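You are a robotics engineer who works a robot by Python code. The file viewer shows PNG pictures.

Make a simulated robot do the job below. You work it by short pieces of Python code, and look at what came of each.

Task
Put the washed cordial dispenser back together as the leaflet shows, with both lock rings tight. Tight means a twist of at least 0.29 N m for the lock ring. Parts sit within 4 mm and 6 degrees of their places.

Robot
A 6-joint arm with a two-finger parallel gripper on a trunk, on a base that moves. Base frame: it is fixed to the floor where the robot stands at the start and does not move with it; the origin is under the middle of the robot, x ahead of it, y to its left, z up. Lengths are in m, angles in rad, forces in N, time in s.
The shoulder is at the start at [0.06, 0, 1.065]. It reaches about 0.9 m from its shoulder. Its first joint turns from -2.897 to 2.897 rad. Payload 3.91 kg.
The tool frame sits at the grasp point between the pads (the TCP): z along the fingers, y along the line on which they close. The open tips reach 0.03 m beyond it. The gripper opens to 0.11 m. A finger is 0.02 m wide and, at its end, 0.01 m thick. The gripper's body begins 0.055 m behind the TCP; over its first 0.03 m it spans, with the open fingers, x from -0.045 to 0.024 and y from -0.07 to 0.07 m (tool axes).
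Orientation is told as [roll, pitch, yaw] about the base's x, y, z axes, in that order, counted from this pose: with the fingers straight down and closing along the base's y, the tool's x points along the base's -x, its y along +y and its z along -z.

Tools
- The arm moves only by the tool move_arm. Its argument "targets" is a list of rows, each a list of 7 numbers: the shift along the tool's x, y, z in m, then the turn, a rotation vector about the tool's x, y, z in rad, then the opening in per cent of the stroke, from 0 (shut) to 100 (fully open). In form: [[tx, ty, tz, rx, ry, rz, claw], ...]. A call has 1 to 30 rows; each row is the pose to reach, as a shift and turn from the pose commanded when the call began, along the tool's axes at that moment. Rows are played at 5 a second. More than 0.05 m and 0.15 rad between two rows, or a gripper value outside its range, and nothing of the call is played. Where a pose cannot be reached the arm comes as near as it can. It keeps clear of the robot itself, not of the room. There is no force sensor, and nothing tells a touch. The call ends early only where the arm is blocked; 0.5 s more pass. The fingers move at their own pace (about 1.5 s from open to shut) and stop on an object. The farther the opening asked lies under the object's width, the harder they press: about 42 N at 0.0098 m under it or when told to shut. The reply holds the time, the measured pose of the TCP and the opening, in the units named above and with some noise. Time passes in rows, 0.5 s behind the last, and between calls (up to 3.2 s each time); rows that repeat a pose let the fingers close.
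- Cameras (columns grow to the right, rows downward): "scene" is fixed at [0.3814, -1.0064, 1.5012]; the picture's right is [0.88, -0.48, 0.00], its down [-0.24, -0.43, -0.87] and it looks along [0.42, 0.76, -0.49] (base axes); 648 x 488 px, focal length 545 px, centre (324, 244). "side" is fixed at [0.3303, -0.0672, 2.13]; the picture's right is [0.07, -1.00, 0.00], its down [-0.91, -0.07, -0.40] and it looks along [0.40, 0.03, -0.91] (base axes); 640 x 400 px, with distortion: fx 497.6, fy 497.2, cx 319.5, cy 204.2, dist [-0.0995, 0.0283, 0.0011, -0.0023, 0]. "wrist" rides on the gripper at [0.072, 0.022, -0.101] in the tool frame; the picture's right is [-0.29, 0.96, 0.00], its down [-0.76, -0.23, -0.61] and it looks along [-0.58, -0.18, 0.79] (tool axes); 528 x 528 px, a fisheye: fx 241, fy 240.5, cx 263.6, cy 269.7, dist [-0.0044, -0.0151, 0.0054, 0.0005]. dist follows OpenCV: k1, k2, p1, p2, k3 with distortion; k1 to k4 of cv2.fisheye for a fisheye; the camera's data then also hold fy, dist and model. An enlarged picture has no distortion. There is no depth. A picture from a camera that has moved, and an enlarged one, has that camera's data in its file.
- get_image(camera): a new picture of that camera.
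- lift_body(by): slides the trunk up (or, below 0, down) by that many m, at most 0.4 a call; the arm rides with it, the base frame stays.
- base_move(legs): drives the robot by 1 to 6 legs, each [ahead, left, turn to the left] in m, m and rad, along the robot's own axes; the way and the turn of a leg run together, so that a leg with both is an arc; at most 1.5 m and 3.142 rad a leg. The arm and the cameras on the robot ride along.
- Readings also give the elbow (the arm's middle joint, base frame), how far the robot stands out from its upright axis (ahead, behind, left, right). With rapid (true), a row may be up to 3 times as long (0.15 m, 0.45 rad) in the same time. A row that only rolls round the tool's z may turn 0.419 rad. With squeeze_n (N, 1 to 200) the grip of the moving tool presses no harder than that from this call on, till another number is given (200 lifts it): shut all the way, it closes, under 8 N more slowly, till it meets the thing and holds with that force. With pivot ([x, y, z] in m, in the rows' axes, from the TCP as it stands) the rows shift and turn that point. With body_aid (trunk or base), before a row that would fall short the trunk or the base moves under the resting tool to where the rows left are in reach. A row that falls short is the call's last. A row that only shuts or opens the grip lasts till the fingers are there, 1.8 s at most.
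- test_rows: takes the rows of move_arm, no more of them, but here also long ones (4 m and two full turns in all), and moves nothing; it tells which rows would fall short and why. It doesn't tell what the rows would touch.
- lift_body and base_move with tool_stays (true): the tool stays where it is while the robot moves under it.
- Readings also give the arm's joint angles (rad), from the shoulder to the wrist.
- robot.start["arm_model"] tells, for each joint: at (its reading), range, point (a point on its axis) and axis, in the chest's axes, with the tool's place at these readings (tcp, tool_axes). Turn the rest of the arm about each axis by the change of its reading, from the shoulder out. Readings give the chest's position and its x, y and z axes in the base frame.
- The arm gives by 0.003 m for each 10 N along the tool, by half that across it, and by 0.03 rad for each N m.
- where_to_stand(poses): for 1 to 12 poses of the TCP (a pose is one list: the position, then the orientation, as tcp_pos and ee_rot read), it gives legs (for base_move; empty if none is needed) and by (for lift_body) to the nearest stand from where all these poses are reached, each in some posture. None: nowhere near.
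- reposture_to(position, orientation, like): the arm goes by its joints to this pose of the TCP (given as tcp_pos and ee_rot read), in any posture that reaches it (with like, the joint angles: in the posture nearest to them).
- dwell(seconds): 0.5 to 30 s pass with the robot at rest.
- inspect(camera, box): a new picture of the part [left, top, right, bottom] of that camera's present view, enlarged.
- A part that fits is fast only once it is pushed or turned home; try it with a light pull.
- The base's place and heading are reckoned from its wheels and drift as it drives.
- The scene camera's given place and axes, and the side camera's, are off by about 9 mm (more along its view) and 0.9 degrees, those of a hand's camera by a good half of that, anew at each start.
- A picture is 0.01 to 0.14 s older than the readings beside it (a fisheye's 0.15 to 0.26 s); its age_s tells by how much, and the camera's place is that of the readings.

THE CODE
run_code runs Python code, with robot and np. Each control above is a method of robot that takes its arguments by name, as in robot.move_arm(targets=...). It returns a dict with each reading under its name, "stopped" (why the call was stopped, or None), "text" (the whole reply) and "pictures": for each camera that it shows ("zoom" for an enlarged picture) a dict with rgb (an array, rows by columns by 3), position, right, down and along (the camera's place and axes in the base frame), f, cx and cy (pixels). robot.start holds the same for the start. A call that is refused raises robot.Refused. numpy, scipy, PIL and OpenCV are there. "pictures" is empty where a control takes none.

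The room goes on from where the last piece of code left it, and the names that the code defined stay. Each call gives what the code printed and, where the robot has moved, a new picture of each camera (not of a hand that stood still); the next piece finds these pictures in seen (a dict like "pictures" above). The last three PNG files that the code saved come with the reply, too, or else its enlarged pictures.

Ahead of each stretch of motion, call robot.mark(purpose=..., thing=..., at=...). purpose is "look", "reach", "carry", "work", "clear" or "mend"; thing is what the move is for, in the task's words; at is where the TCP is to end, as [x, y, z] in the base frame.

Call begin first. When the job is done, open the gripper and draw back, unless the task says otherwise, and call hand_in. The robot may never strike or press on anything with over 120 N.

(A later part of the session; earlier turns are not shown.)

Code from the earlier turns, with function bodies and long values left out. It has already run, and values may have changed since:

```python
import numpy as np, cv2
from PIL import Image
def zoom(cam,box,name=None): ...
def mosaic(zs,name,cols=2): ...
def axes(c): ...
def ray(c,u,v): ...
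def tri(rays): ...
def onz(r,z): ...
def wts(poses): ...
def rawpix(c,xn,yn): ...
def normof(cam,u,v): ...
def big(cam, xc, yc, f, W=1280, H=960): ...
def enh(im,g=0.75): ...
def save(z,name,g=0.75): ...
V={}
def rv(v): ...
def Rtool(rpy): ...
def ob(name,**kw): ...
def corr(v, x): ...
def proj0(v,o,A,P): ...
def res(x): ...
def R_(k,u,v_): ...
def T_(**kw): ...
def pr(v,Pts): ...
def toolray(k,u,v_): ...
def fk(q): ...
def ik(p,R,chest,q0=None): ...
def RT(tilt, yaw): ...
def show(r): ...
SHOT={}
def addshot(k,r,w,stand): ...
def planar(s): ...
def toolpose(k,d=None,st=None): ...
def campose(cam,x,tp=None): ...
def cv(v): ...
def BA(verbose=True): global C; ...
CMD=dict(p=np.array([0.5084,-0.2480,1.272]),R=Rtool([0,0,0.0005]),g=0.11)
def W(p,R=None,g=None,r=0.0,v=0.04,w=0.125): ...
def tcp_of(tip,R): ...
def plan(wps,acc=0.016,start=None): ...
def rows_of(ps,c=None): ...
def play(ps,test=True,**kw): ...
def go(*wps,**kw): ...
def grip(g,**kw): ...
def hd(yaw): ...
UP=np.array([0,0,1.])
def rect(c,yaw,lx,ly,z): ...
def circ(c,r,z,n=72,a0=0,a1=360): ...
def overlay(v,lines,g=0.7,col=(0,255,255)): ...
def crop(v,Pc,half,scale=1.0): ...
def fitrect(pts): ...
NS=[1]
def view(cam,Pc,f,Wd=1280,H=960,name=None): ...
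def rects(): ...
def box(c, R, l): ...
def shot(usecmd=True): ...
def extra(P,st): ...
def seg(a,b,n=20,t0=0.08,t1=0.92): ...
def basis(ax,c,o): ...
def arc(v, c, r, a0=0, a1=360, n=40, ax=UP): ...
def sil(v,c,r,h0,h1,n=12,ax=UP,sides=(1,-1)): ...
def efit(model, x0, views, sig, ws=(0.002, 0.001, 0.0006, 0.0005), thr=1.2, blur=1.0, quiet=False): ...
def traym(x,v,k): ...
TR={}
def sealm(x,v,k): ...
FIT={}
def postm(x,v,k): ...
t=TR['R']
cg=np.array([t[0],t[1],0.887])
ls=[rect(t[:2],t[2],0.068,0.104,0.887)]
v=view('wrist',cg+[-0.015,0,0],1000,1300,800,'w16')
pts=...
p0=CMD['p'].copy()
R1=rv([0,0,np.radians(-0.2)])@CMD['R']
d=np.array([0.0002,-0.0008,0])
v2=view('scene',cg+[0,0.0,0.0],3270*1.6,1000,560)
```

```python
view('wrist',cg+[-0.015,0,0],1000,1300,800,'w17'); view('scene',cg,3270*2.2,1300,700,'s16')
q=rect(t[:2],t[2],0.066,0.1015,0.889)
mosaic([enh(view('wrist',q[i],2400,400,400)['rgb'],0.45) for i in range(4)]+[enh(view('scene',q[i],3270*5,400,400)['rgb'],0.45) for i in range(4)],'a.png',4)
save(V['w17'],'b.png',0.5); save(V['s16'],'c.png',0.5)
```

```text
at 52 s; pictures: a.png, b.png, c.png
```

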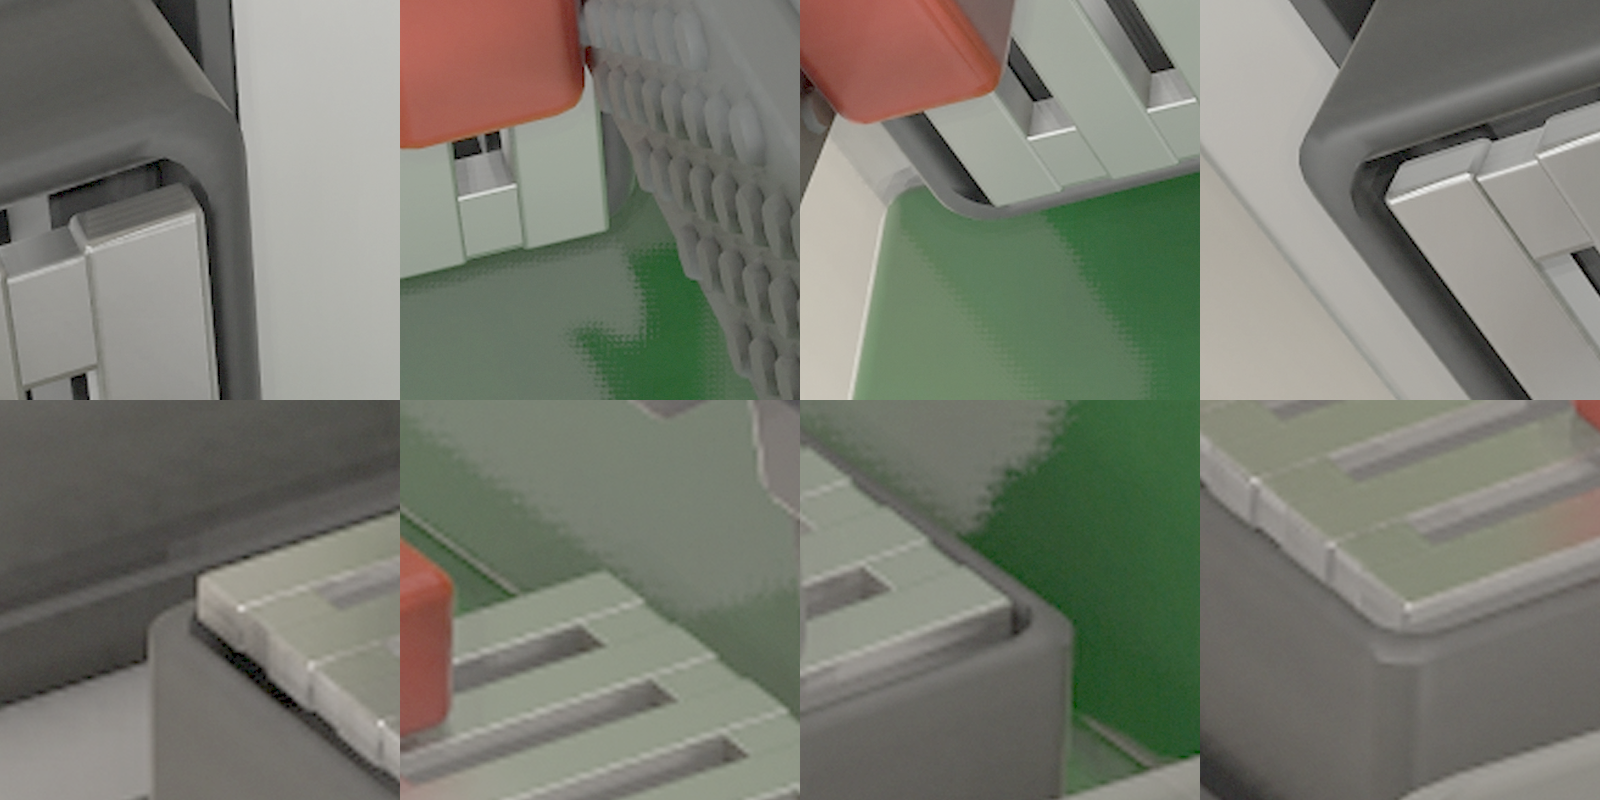

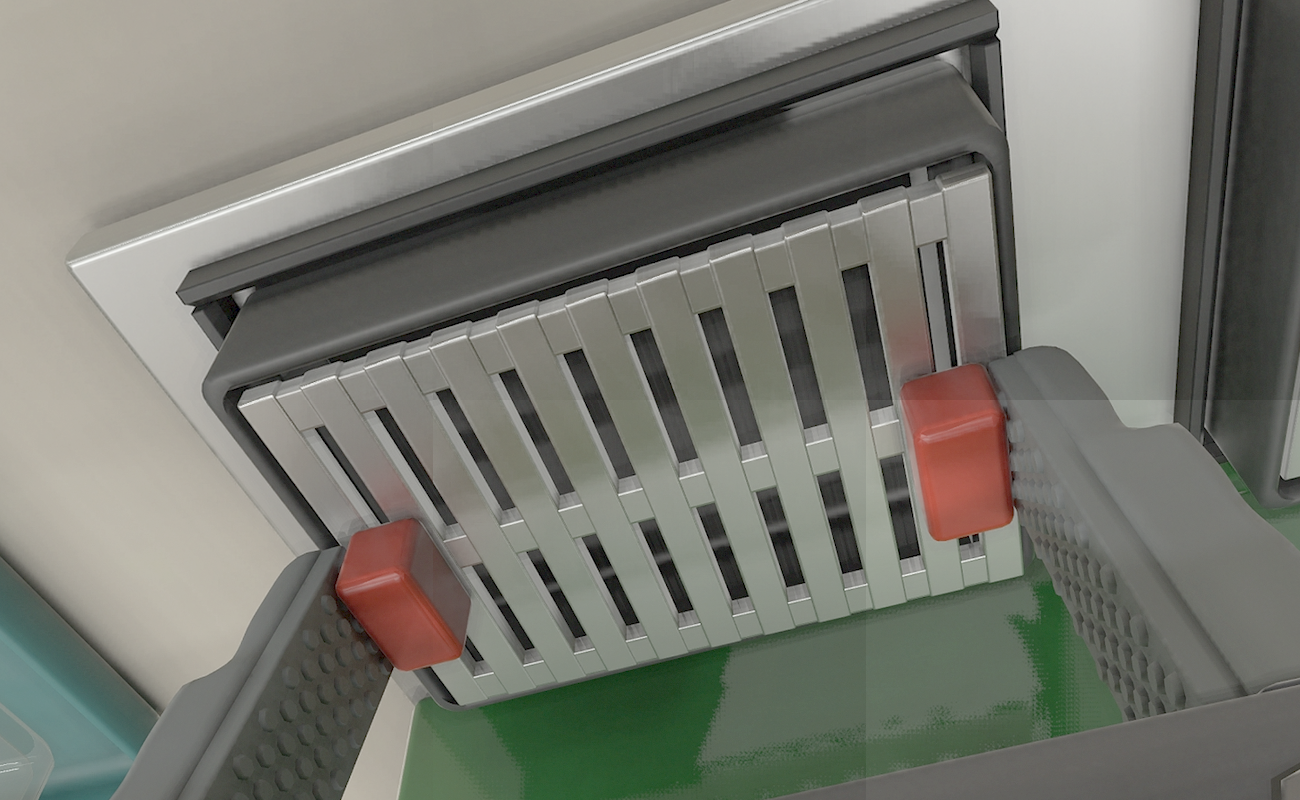

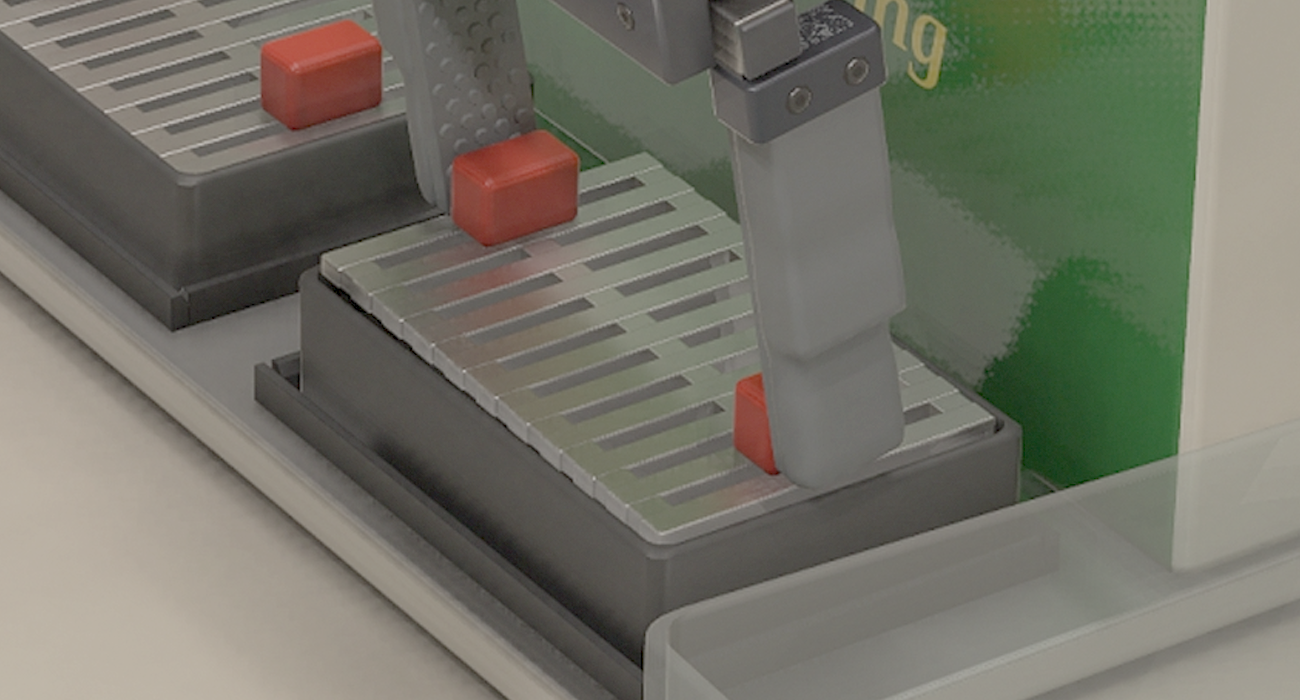

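```python
ob('fRfr',w17=(176,293),s=3);ob('fRfl',w17=(999,27),s=3);ob('@a-',s16=(626,16),s=2); BA(False); print(SHOT[NS[0]]['d']*1000)
pts=[T_(w17=a,s16=b) for a,b in(((989,172),(322,254)),((1024,575),(648,152)),((459,705),(994,416)),((238,404),(660,533)))]
t=TR['R']; Rl=rv([0,0,np.radians(t[2])])
loc=lambda p: (Rl.T@(p-[t[0],t[1],0])*1000).round(1)
for p in pts: print('grate',loc(p[0]),p[1])
for uv in((240,387),(600,273),(900,175),(965,153),(330,545),(440,700),(480,704),(520,694),(995,185),(1005,340)): print(uv,loc(onz(R_('w17',*uv),0.8870)))
for uv in((320,281),(500,422),(650,543),(700,533),(990,437),(995,412),(950,377)): print('s',uv,loc(onz(R_('s16',*uv),0.8870)))
```

```text
[ 0.0648  0.0542  0.0906  0.1376  0.0628 -0.1535]
grate [-33.4  50.4 891.7] [np.float64(0.00010821155914180967), np.float64(0.00010821155914179796)]
grate [ 34.   51.  891.4] [np.float64(1.8905907566937577e-05), np.float64(1.8905907567185154e-05)]
grate [ 33.4 -51.  889.2] [np.float64(9.321814410246835e-05), np.float64(9.321814410254413e-05)]
grate [-33.  -50.9 888.8] [np.float64(0.00013286988320213884), np.float64(0.00013286988320252062)]
(240, 387) [-34.5 -50.1 887. ]
(600, 273) [-34.2   2.1 887. ]
(900, 175) [-34.3  40.9 887. ]
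(965, 153) [-34.4  48.8 887. ]
(330, 545) [ -6.1 -53.8 887. ]
(440, 700) [ 33.1 -54.9 887. ]
(480, 704) [ 36.7 -48.6 887. ]
(520, 694) [ 36.7 -40.5 887. ]
(995, 185) [-29.5  52.  887. ]
(1005, 340) [ -7.7  51.8 887. ]
s (320, 281) [-34.1  49.7 887. ]
s (500, 422) [-33.8  -5.7 887. ]
s (650, 543) [-34.2 -50.1 887. ]
s (700, 533) [-25.8 -51.9 887. ]
s (990, 437) [ 31.3 -53.  887. ]
s (995, 412) [ 36.8 -47.  887. ]
s (950, 377) [ 37.3 -33.8 887. ]
at 52 s; pictures: none, as the robot has not moved
```

```python
p0=CMD['p'].copy(); R1=rv([0,0,np.radians(0.2)])@CMD['R']; d=-0.0007*hd(7)
play([(p0+0.0055*UP,CMD['R'],0),(p0+0.006*UP+d,R1,0),(p0+0.005*UP+d,R1,0),(p0+0.002*UP+d,R1,0),(p0+d,R1,0)])
shot(False); v2=view('scene',cg+[0,0.0,0.0],3270*1.6,1000,560); save(v2,'b.png',0.5)
```

```text
n 5 t 53.0 tcp [0.8696, -0.0857, 0.924] err mm [0.5 0.1 4.8] mrad [13.  1. -0.] open 0.0952 q [ 0.01  1.1   1.05  0.05  0.81 -0.16] chest z 1.147
at 53 s; pictures: scene, wrist, side, b.png
```

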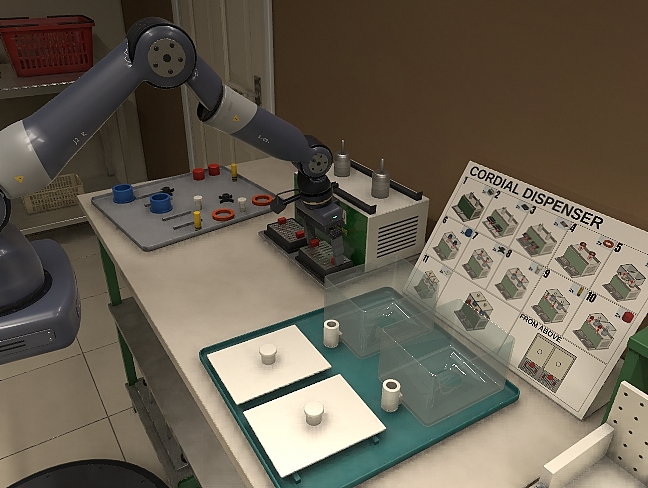

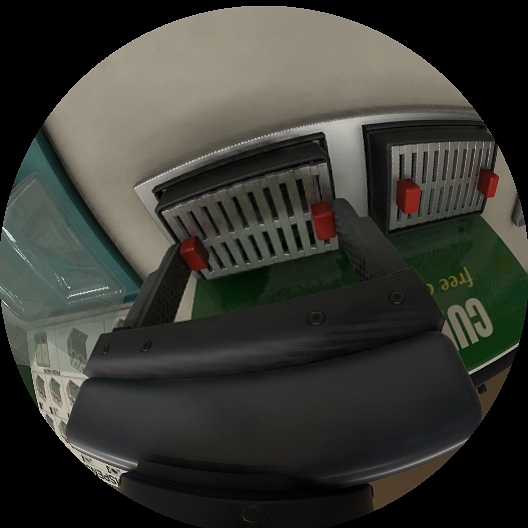

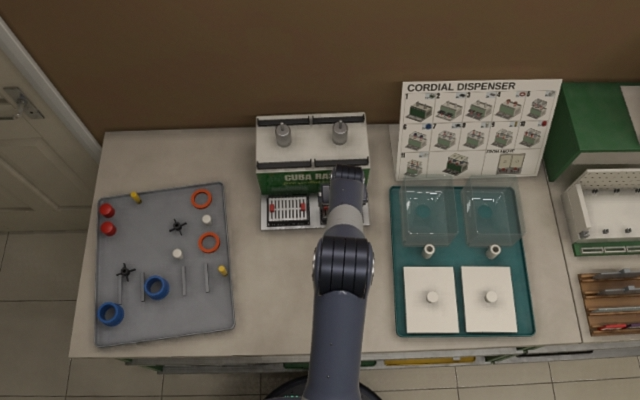

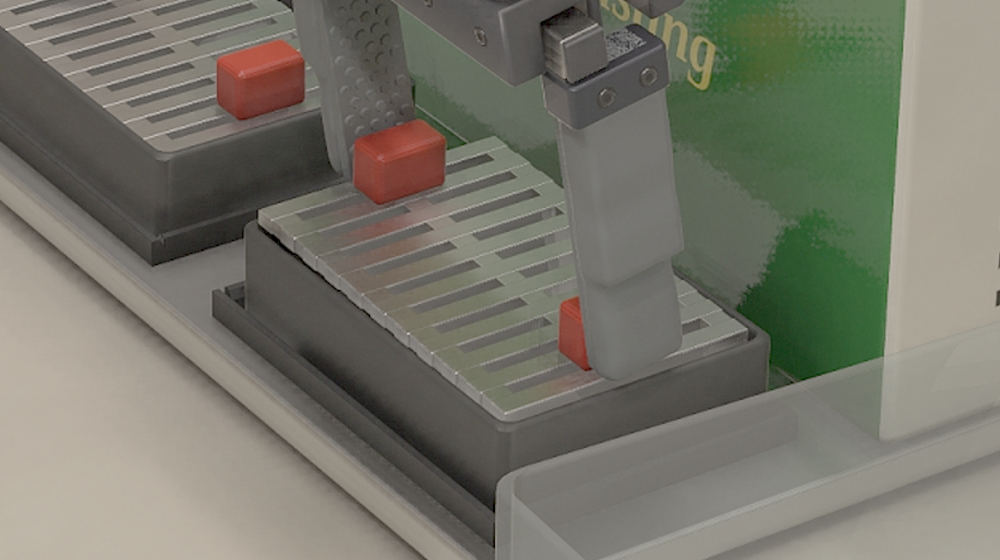

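```python
tl=TR['L']; view('side',[tl[0],tl[1],0.886],2980*3,1000,700,'t9')
view('wrist',[t[0]-0.015,t[1]+0.048,0.888],2400,700,700,'w18'); view('wrist',[t[0]-0.015,t[1]-0.05,0.888],2400,700,700,'w19')
save(V['t9'],'a.png',0.5); mosaic([enh(V['w19']['rgb'],0.4),enh(V['w18']['rgb'],0.4)],'b.png')
```

```text
at 53 s; pictures: a.png, b.png
```

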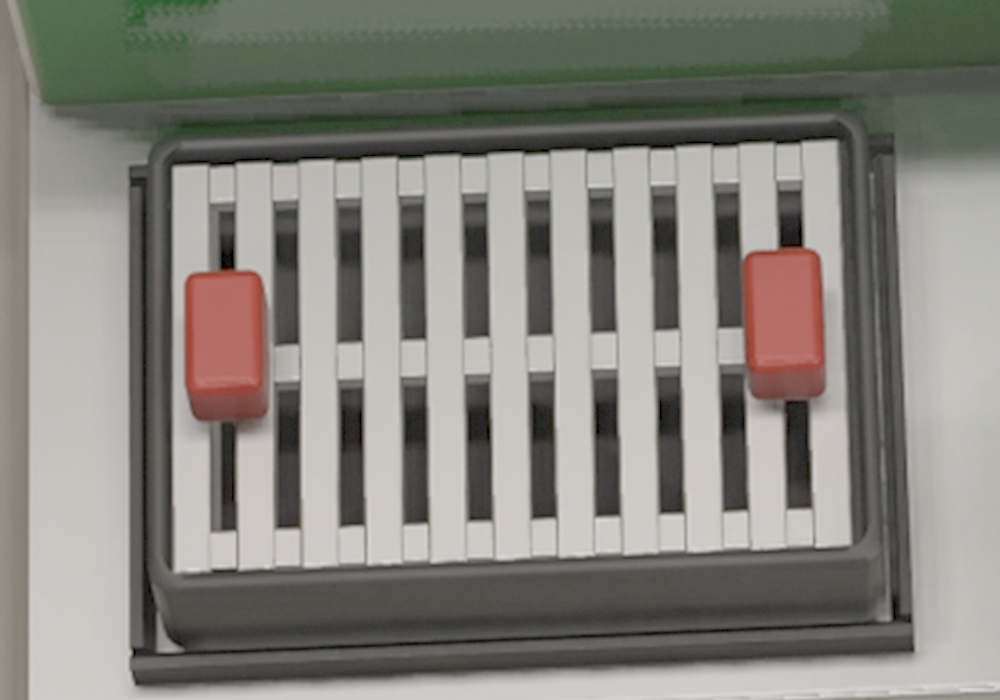

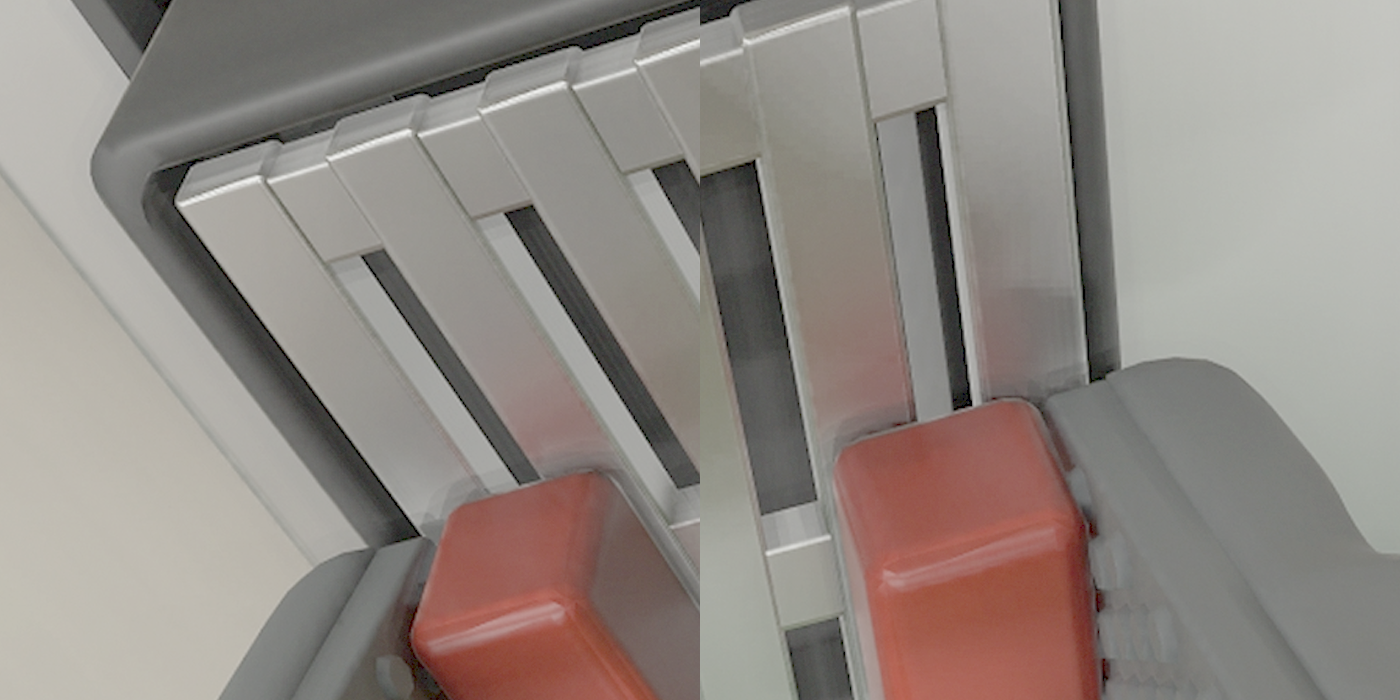

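```python
SHOT[NS[0]]['d'][:]=0; SHOT[NS[0]]['p']=toolpose(NS[0]-1)[0]-0.0006*hd(7)
for k,uv,zz in (('w18',(360,10),0.8917),('w18',(387,380),0.8917),('w18',(400,10),0.8865),('w18',(421,360),0.8865),('w19',(177,204),0.8889),('w19',(415,530),0.8889),('w19',(105,205),0.8865),('w19',(368,545),0.8865),('w19',(480,108),0.8896),('w19',(480,57),0.887),('w19',(190,165),0.887)):
    print(k,uv,loc(onz(R_(k,*uv),zz)))
Rl2=rv([0,0,np.radians(tl[2])])
for uv,zz in (((147,360),0.8865),((173,360),0.885),((845,330),0.885),((873,330),0.8865),((500,151),0.885),((500,126),0.887),((500,560),0.8872)):
    print(uv,(Rl2.T@(onz(R_('t9',*uv),zz)-[tl[0],tl[1],0])*1000).round(1))
```

```text
w18 (360, 10) [-30.4  50.9 891.7]
w18 (387, 380) [ -9.1  50.7 891.7]
w18 (400, 10) [-27.2  54.1 886.5]
w18 (421, 360) [ -6.2  53.9 886.5]
w19 (177, 204) [-33.6 -50.9 888.9]
w19 (415, 530) [ -8.3 -51.2 888.9]
w19 (105, 205) [-33.8 -56.3 886.5]
w19 (368, 545) [ -6.6 -56.2 886.5]
w19 (480, 108) [-33.9 -31.5 889.6]
w19 (480, 57) [-35.4 -31.1 887. ]
w19 (190, 165) [-34.7 -49.9 887. ]
(147, 360) [  0.6  53.3 886.5]
(173, 360) [  1.1  49.5 885. ]
(845, 330) [  1.3 -52.1 885. ]
(873, 330) [  0.5 -56.4 886.5]
(500, 151) [ 33.5  -0.5 885. ]
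(500, 126) [ 36.8  -0.7 887. ]
(500, 560) [-34.6   0.6 887.2]
at 53 s; pictures: none, as the robot has not moved
```

```python
p0=CMD['p'].copy(); R1=CMD['R']; d=-0.0002*hd(7)-0.001*hd(97)
play([(p0+0.0055*UP,CMD['R'],0),(p0+0.006*UP+d,R1,0),(p0+0.005*UP+d,R1,0),(p0+0.002*UP+d,R1,0),(p0+d,R1,0)])
shot(False); v2=view('scene',cg+[0,0.0,0.0],3270*1.6,1000,560); save(v2,'b.png',0.5)
```

```text
n 5 t 54.3 tcp [0.8691, -0.0873, 0.9212] err mm [ 0.1 -0.5  2. ] mrad [-4. -1.  2.] open 0.0952 q [ 0.01  1.11  1.05  0.03  0.8  -0.15] chest z 1.1469
at 54 s; pictures: scene, wrist, side, b.png
```

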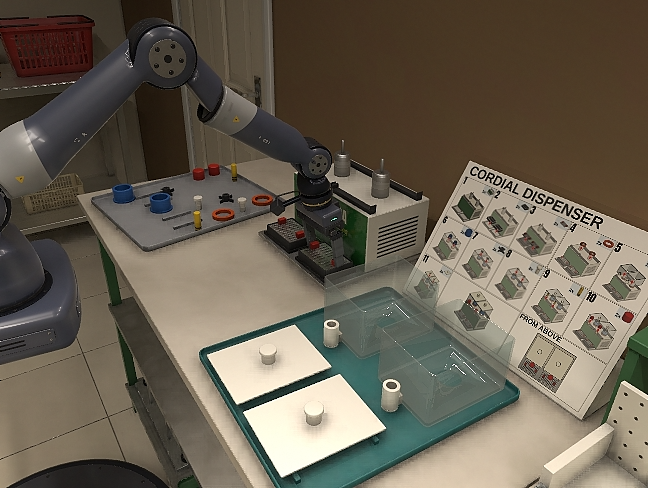

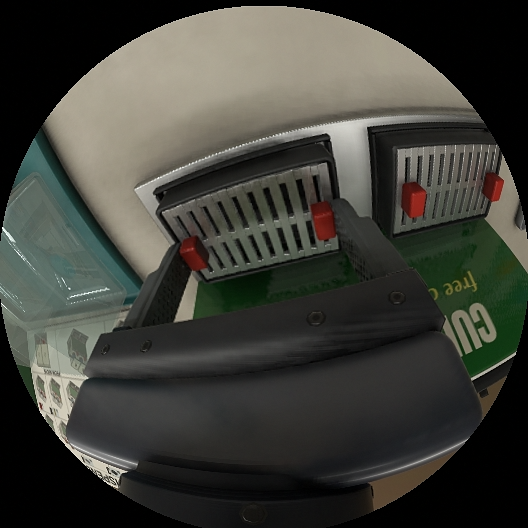

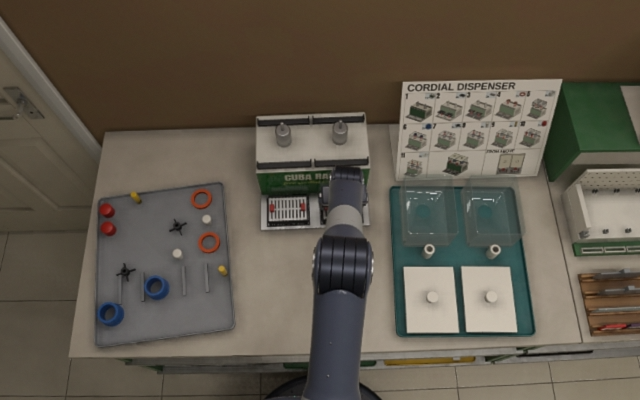

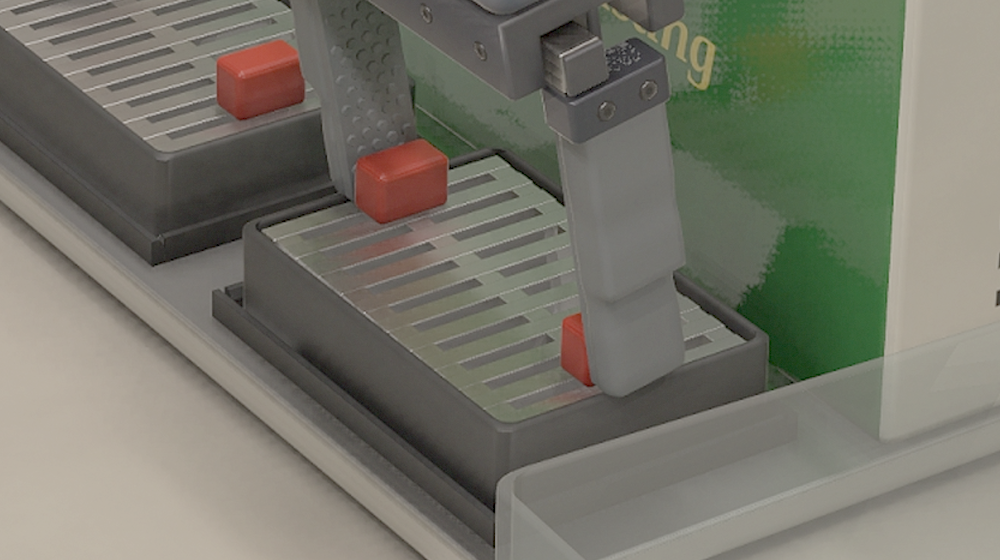

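```python
robot.mark(purpose='clear',thing='grate',at=(CMD['p']+0.05*UP).tolist())
grip(0.106)
def tipfor(c,zc,tilt,yaw,a=0.005):
    # TCP for a round part at c, with the pads' lowest corner at height zc
    R=RT(tilt,yaw); return tcp_of(np.array([c[0],c[1],zc+0.01*np.sin(np.radians(tilt))])+a*hd(yaw),R),R
pA,RA=tipfor(FIT['sealA'],0.8538,25,45)
robot.mark(purpose='reach',thing='seal',at=pA.tolist())
go(W(CMD['p']+0.06*UP-0.02*hd(7),r=0.04),W(pA+0.085*UP,RA,0.068,r=0.05),W(pA+0.015*UP,RA,0.068,v=0.03),W(pA,v=0.012))
shot(); tp=toolpose(NS[0])
view('wrist',FIT['sealA'][:3],800,1100,700,'w20'); view('scene',FIT['sealA'][:3]+[0,0,0.04],3270*1.3,1100,800,'s17')
ls=[circ(FIT['sealA'],r_,0.8625) for r_ in(0.0289,0.0204)]
mosaic([overlay('w20',ls),overlay('s17',ls)],'a.png',1)
```

```text
n 1 t 55.0 tcp [0.8682, -0.0874, 0.9218] err mm [-0.8 -0.6  2.6] mrad [-4.  1.  2.] open 0.1059 q [ 0.01  1.11  1.05  0.03  0.81 -0.15] chest z 1.1468
n 16 t 58.6 tcp [0.7462, 0.2597, 0.8857] err mm [-0.8  0.9  0.5] mrad [-1.  2.  0.] open 0.0677 q [-0.59  1.09  1.31  0.27  0.32 -0.44] chest z 1.1468
at 59 s; pictures: scene, wrist, side, a.png
```

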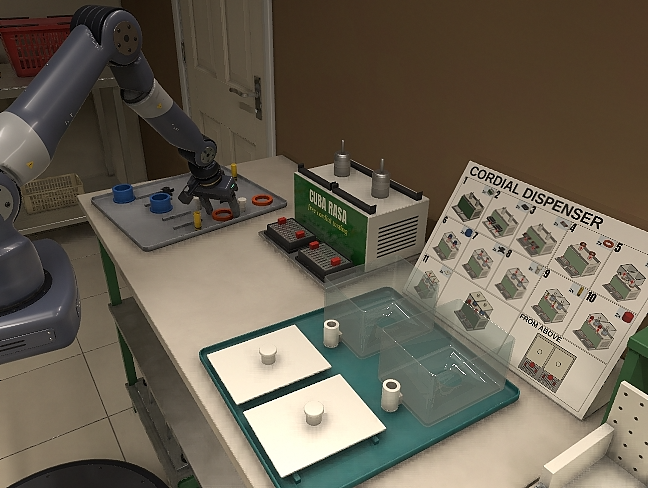

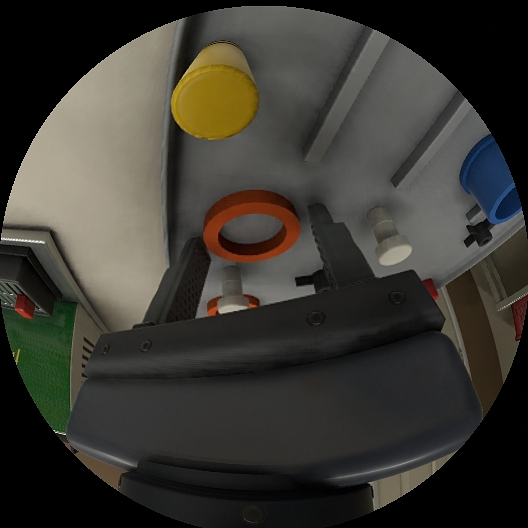

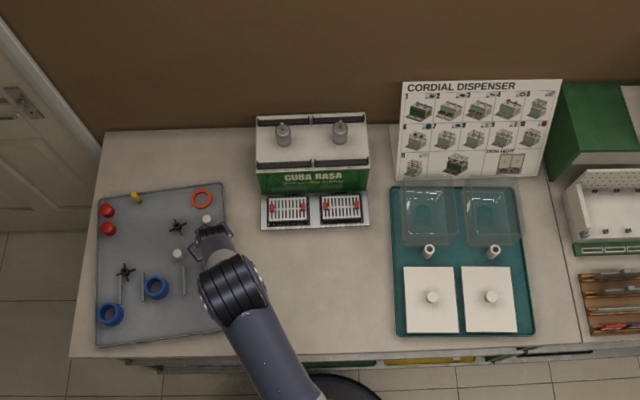

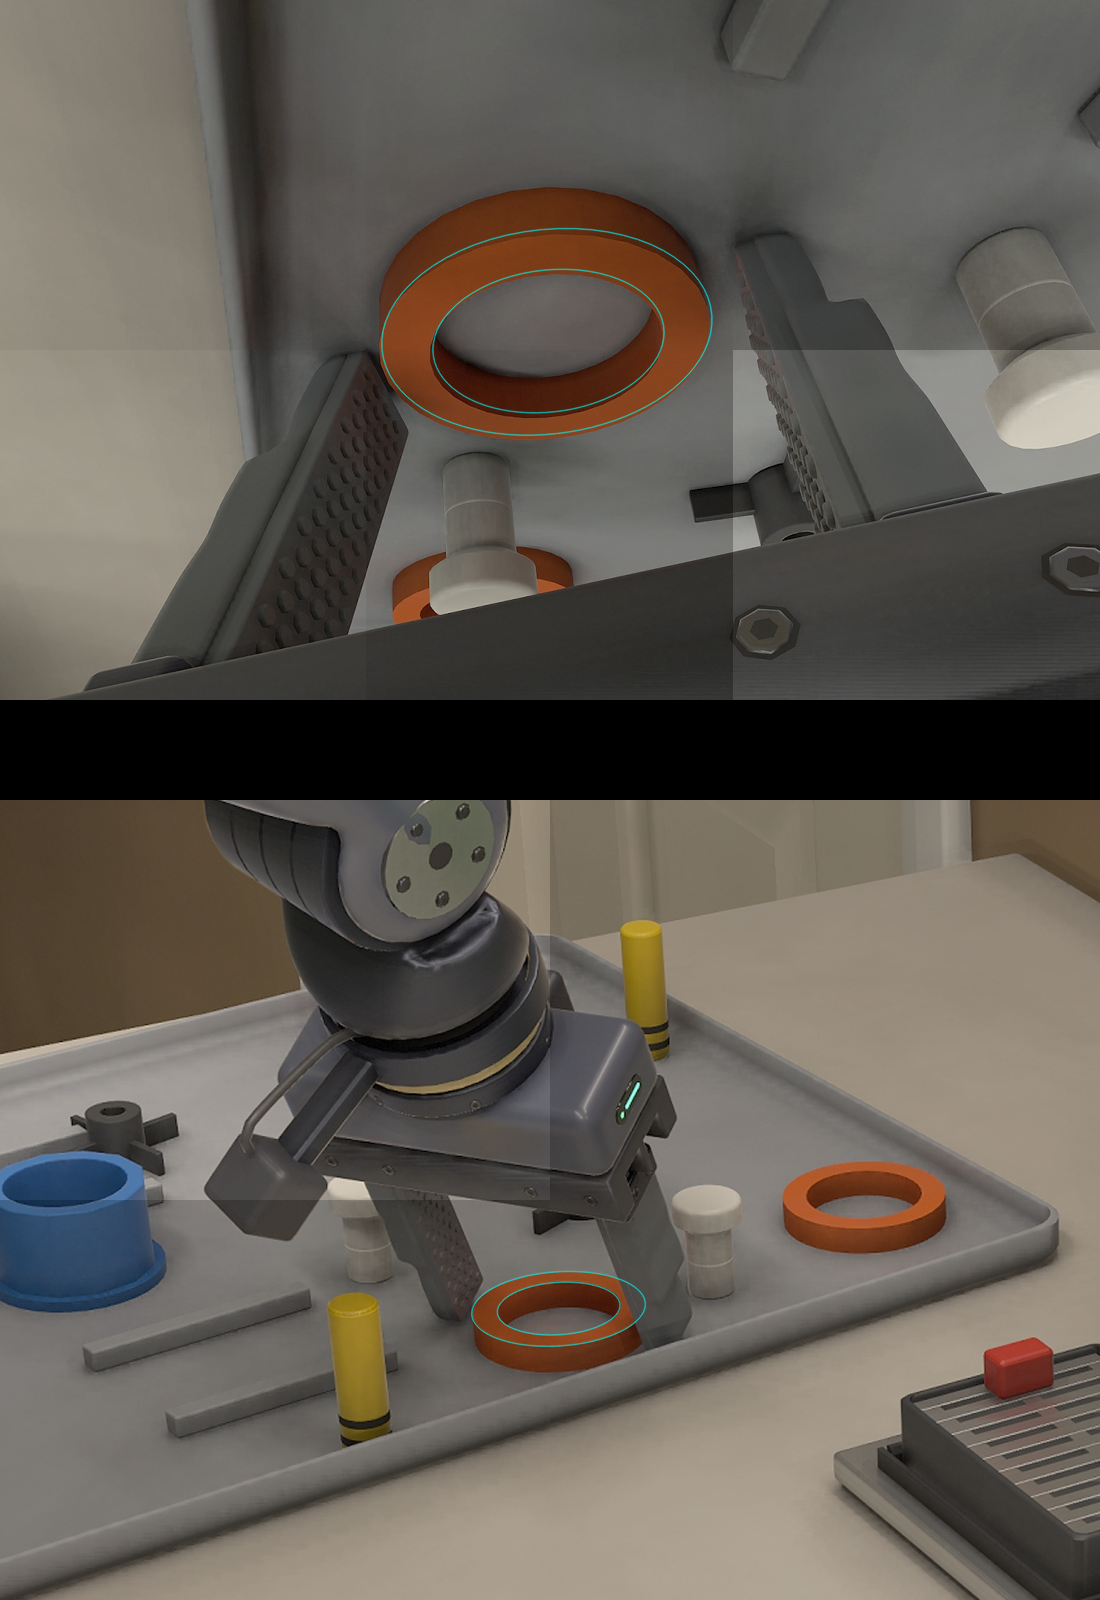

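```python
grip(0,squeeze_n=18)
pL=FIT['postL']; pR=FIT['postR']
pD,RD=tipfor(pL,0.9987+0.0011,25,12.4)
robot.mark(purpose='carry',thing='seal',at=pD.tolist())
go(W(CMD['p']+0.12*UP,r=0.08),W([0.85,0.16,1.14],RT(25,22),r=0.1),W(pD+0.105*UP,RD,r=0.015),W(pD+0.062*UP,RD,v=0.015))
shot(); c0=np.array([pL[0],pL[1],1.0607+0.0097])
view('wrist',c0-0.015*UP,1100,1100,900,'w21'); view('scene',c0,3270*1.5,1100,900,'s18')
ls=[circ(c0,r_,c0[2]) for r_ in(0.0289,0.0204)]+[circ(pL,0.02,0.9989),circ(pL,0.0175,1.0545),circ(pL,0.004,1.0835)]
Image.fromarray(overlay('w21',ls)).save('a.png'); Image.fromarray(overlay('s18',ls)).save('b.png')
```

```text
n 1 t 59.6 tcp [0.7464, 0.2598, 0.8857] err mm [-0.6  1.   0.5] mrad [-2.  4.  1.] open 0.0571 q [-0.59  1.09  1.31  0.26  0.32 -0.43] chest z 1.1468
n 17 t 63.5 tcp [0.992, 0.075, 1.0924] err mm [-1.7 -0.4 -0.8] mrad [-1.  0.  2.] open 0.0572 q [-0.22  1.2   0.37 -0.    1.14 -0.  ] chest z 1.1465
at 64 s; pictures: scene, wrist, side, a.png, b.png
```

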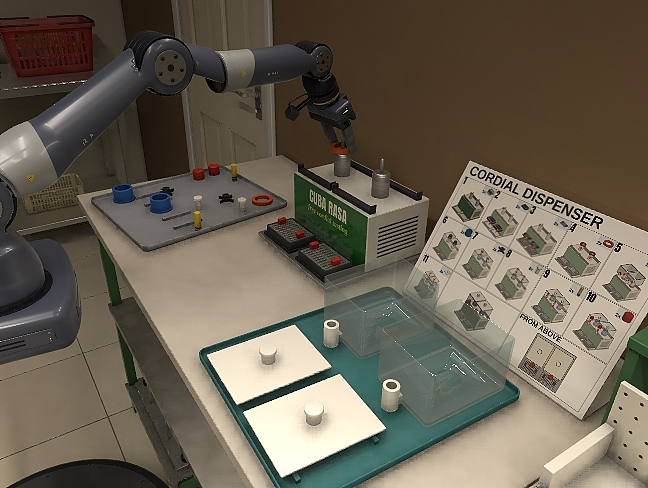

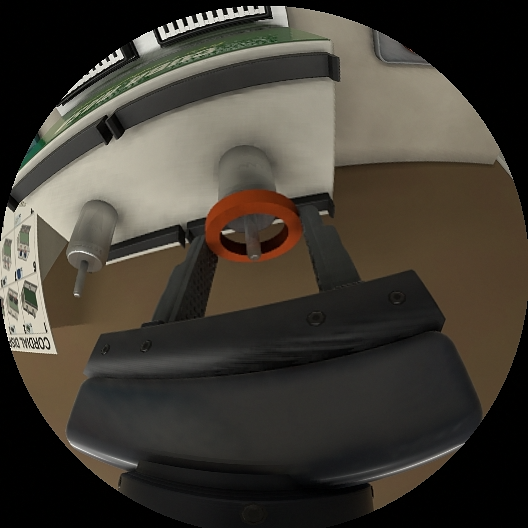

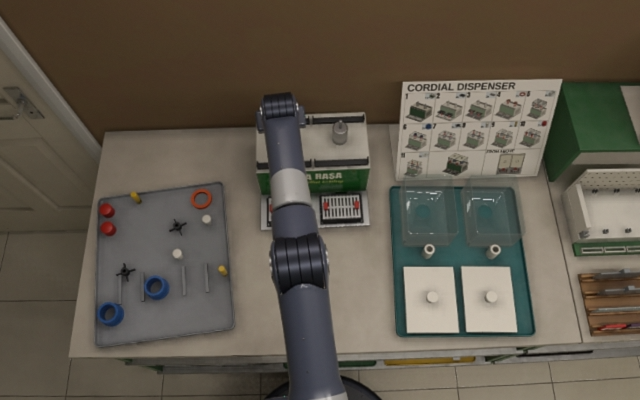

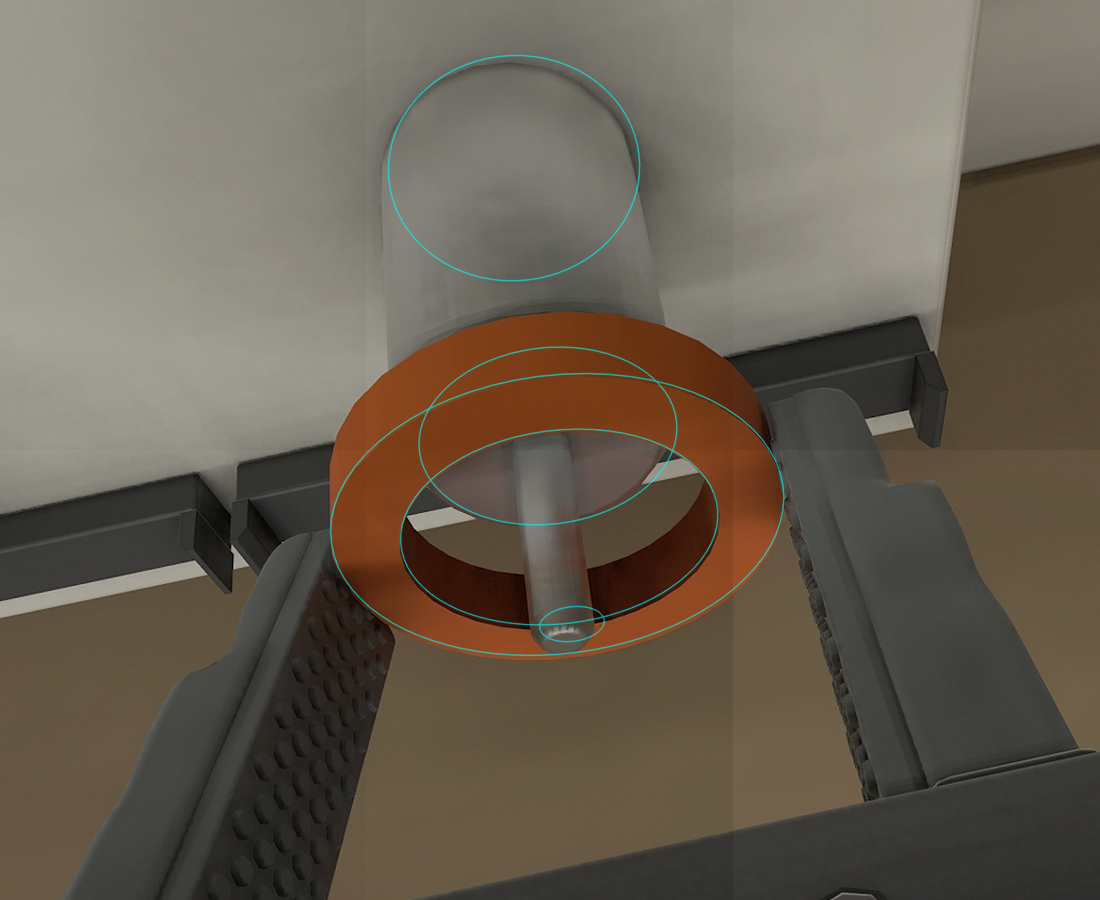

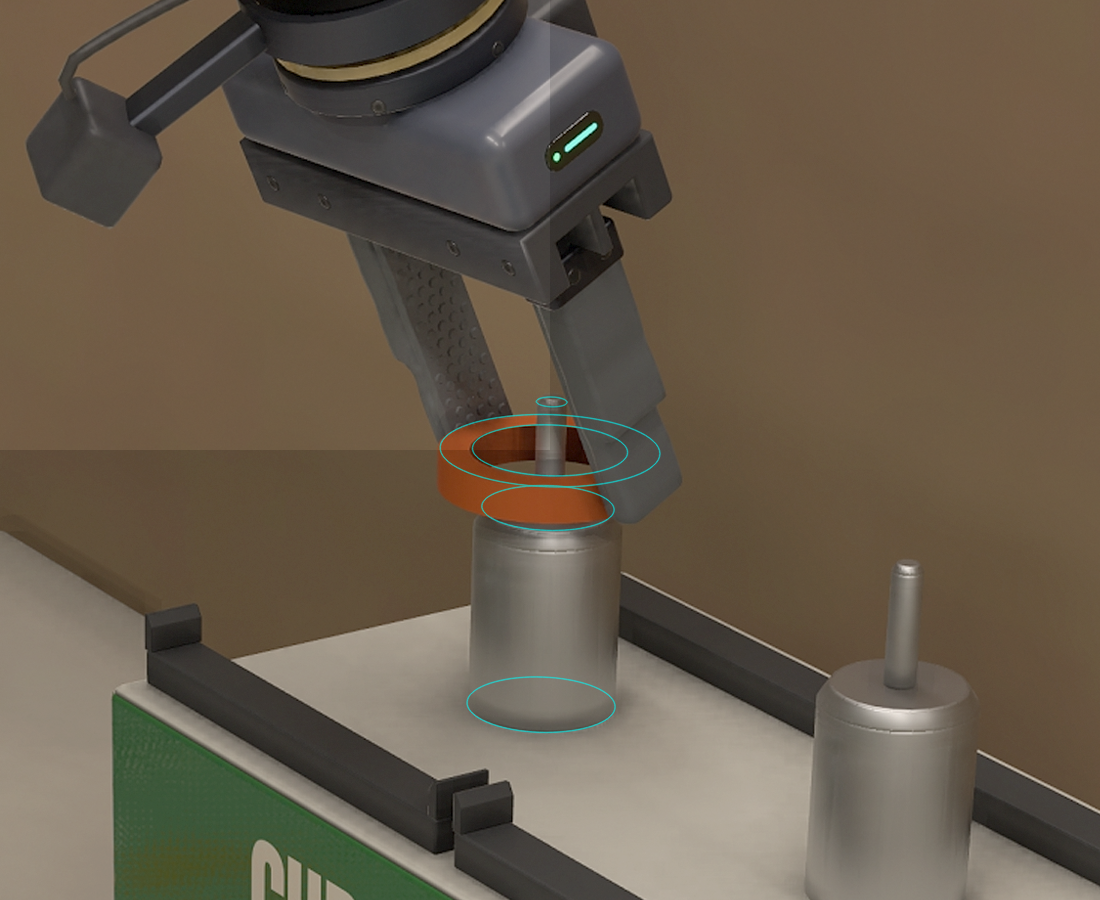

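```python
def axis_of(a,b): n=np.array([a,b,1.]); return n/np.linalg.norm(n)
def joint(part,x0,sig,land,views,ws=(0.002,0.0012,0.0007,0.0005),thr=0.7,ds=(0.001,0.001)):
    # fits the tool pose error (6) from fixed landmarks together with a part (in true world coordinates)
    tp=toolpose(NS[0])[0]
    def m(x,v,k):
        L=[part(x[6:],v,k)] if part else []
        if v['cam']=='wrist':
            s=np.concatenate(L+[land(v,k)]); return (s-tp-x[3:6])@rv(x[:3])+tp
        return np.concatenate(L)
    x=efit(m,np.r_[np.zeros(6),x0],views,np.r_[[ds[0]]*3,[ds[1]]*3,sig],ws=ws,thr=thr)
    print(' tool error mrad,mm',(x[:6]*1000).round(2)); joint.d=x[:6]; return x[6:]
def post_land(p,v,lo=1.003,hi=1.045,pin=(1.062,1.081),base=True):
    c=np.array([p[0],p[1],0]); L=[]
    if hi>lo: L.append(sil(v,c,0.02,lo,hi))
    if pin: L+=[sil(v,c,0.004,*pin)]
    if base: L.append(arc(v,c+0.9989*UP,0.02,-70,70,24))
    return np.concatenate(L)
view('wrist',[pR[0],pR[1],1.04],700,700,700,'w22')
def sealpart(x,v,k):
    c=x[:3]; ax=axis_of(x[3],x[4])
    if v['cam']=='wrist': return np.concatenate([arc(v,c,0.0289,110,250,20,ax),arc(v,c,0.0204,0,360,40,ax),arc(v,c-0.0098*ax,0.0289,-70,70,24,ax)])
    return np.concatenate([arc(v,c,0.0289,170,300,20,ax),arc(v,c,0.0204,-180,10,24,ax),arc(v,c-0.0098*ax,0.0289,-80,10,16,ax),sil(v,c,0.0289,-0.008,-0.002,6,ax,sides=(-1,))])
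land=lambda v,k: post_land(pL,v,hi=1.03,pin=(1.066,1.081)) if k=='w21' else post_land(pR,v)
x=joint(sealpart,[*c0,0,0],[.002]*3+[.03]*2,land,['w21','w22','s18']); print(x,(x[:2]-pL[:2])*1000); mosaic(efit.ims,'a.png',3)
```

```text
w21 n 155 / 156 med|e| mm 0.04
  w22 n 72 / 156 med|e| mm 0.03
  s18 n 64 / 66 med|e| mm 0.02
 tool error mrad,mm [ 1.17  1.5   1.11 -0.06  1.2  -1.12]
[ 1.0011  0.0782  1.0699 -0.0071 -0.0001] [-0.0493  1.1935]
at 64 s; pictures: a.png
```

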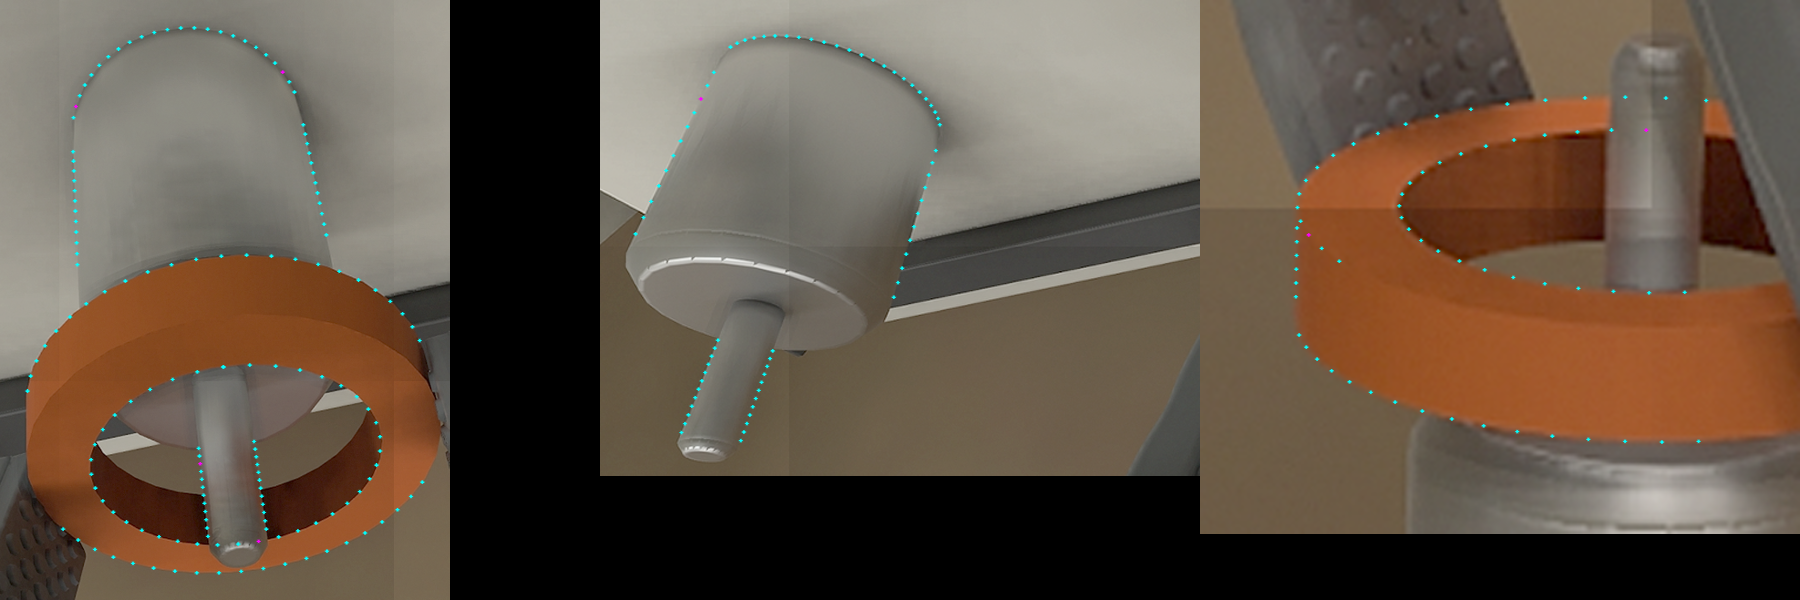

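```python
DL=joint.d[3:].copy()
d=np.r_[pL[:2]-x[:2],0]; p0=CMD['p']+d; dz=x[2]-0.0098-0.9989
go(W(p0-0.003*UP,r=0.002,v=0.005),W(p0-0.018*UP,v=0.007),W(p0-(dz-0.008)*UP,v=0.015),W(p0-(dz+0.0007)*UP,v=0.006))
shot(False); v=view('scene',[pL[0],pL[1],1.02],3270*1.5,900,700); v2=view('wrist',[pL[0],pL[1],1.02],800,700,700); mosaic([enh(v['rgb'],0.6),enh(v2['rgb'],0.6)],'a.png')
```

```text
n 8 t 65.7 tcp [0.992, 0.0744, 1.0316] err mm [-1.7  0.2  0.3] mrad [-1. -3. -0.] open 0.0572 q [-0.22  1.24  0.46  0.    1.   -0.  ] chest z 1.1465
at 66 s; pictures: scene, wrist, side, a.png
```

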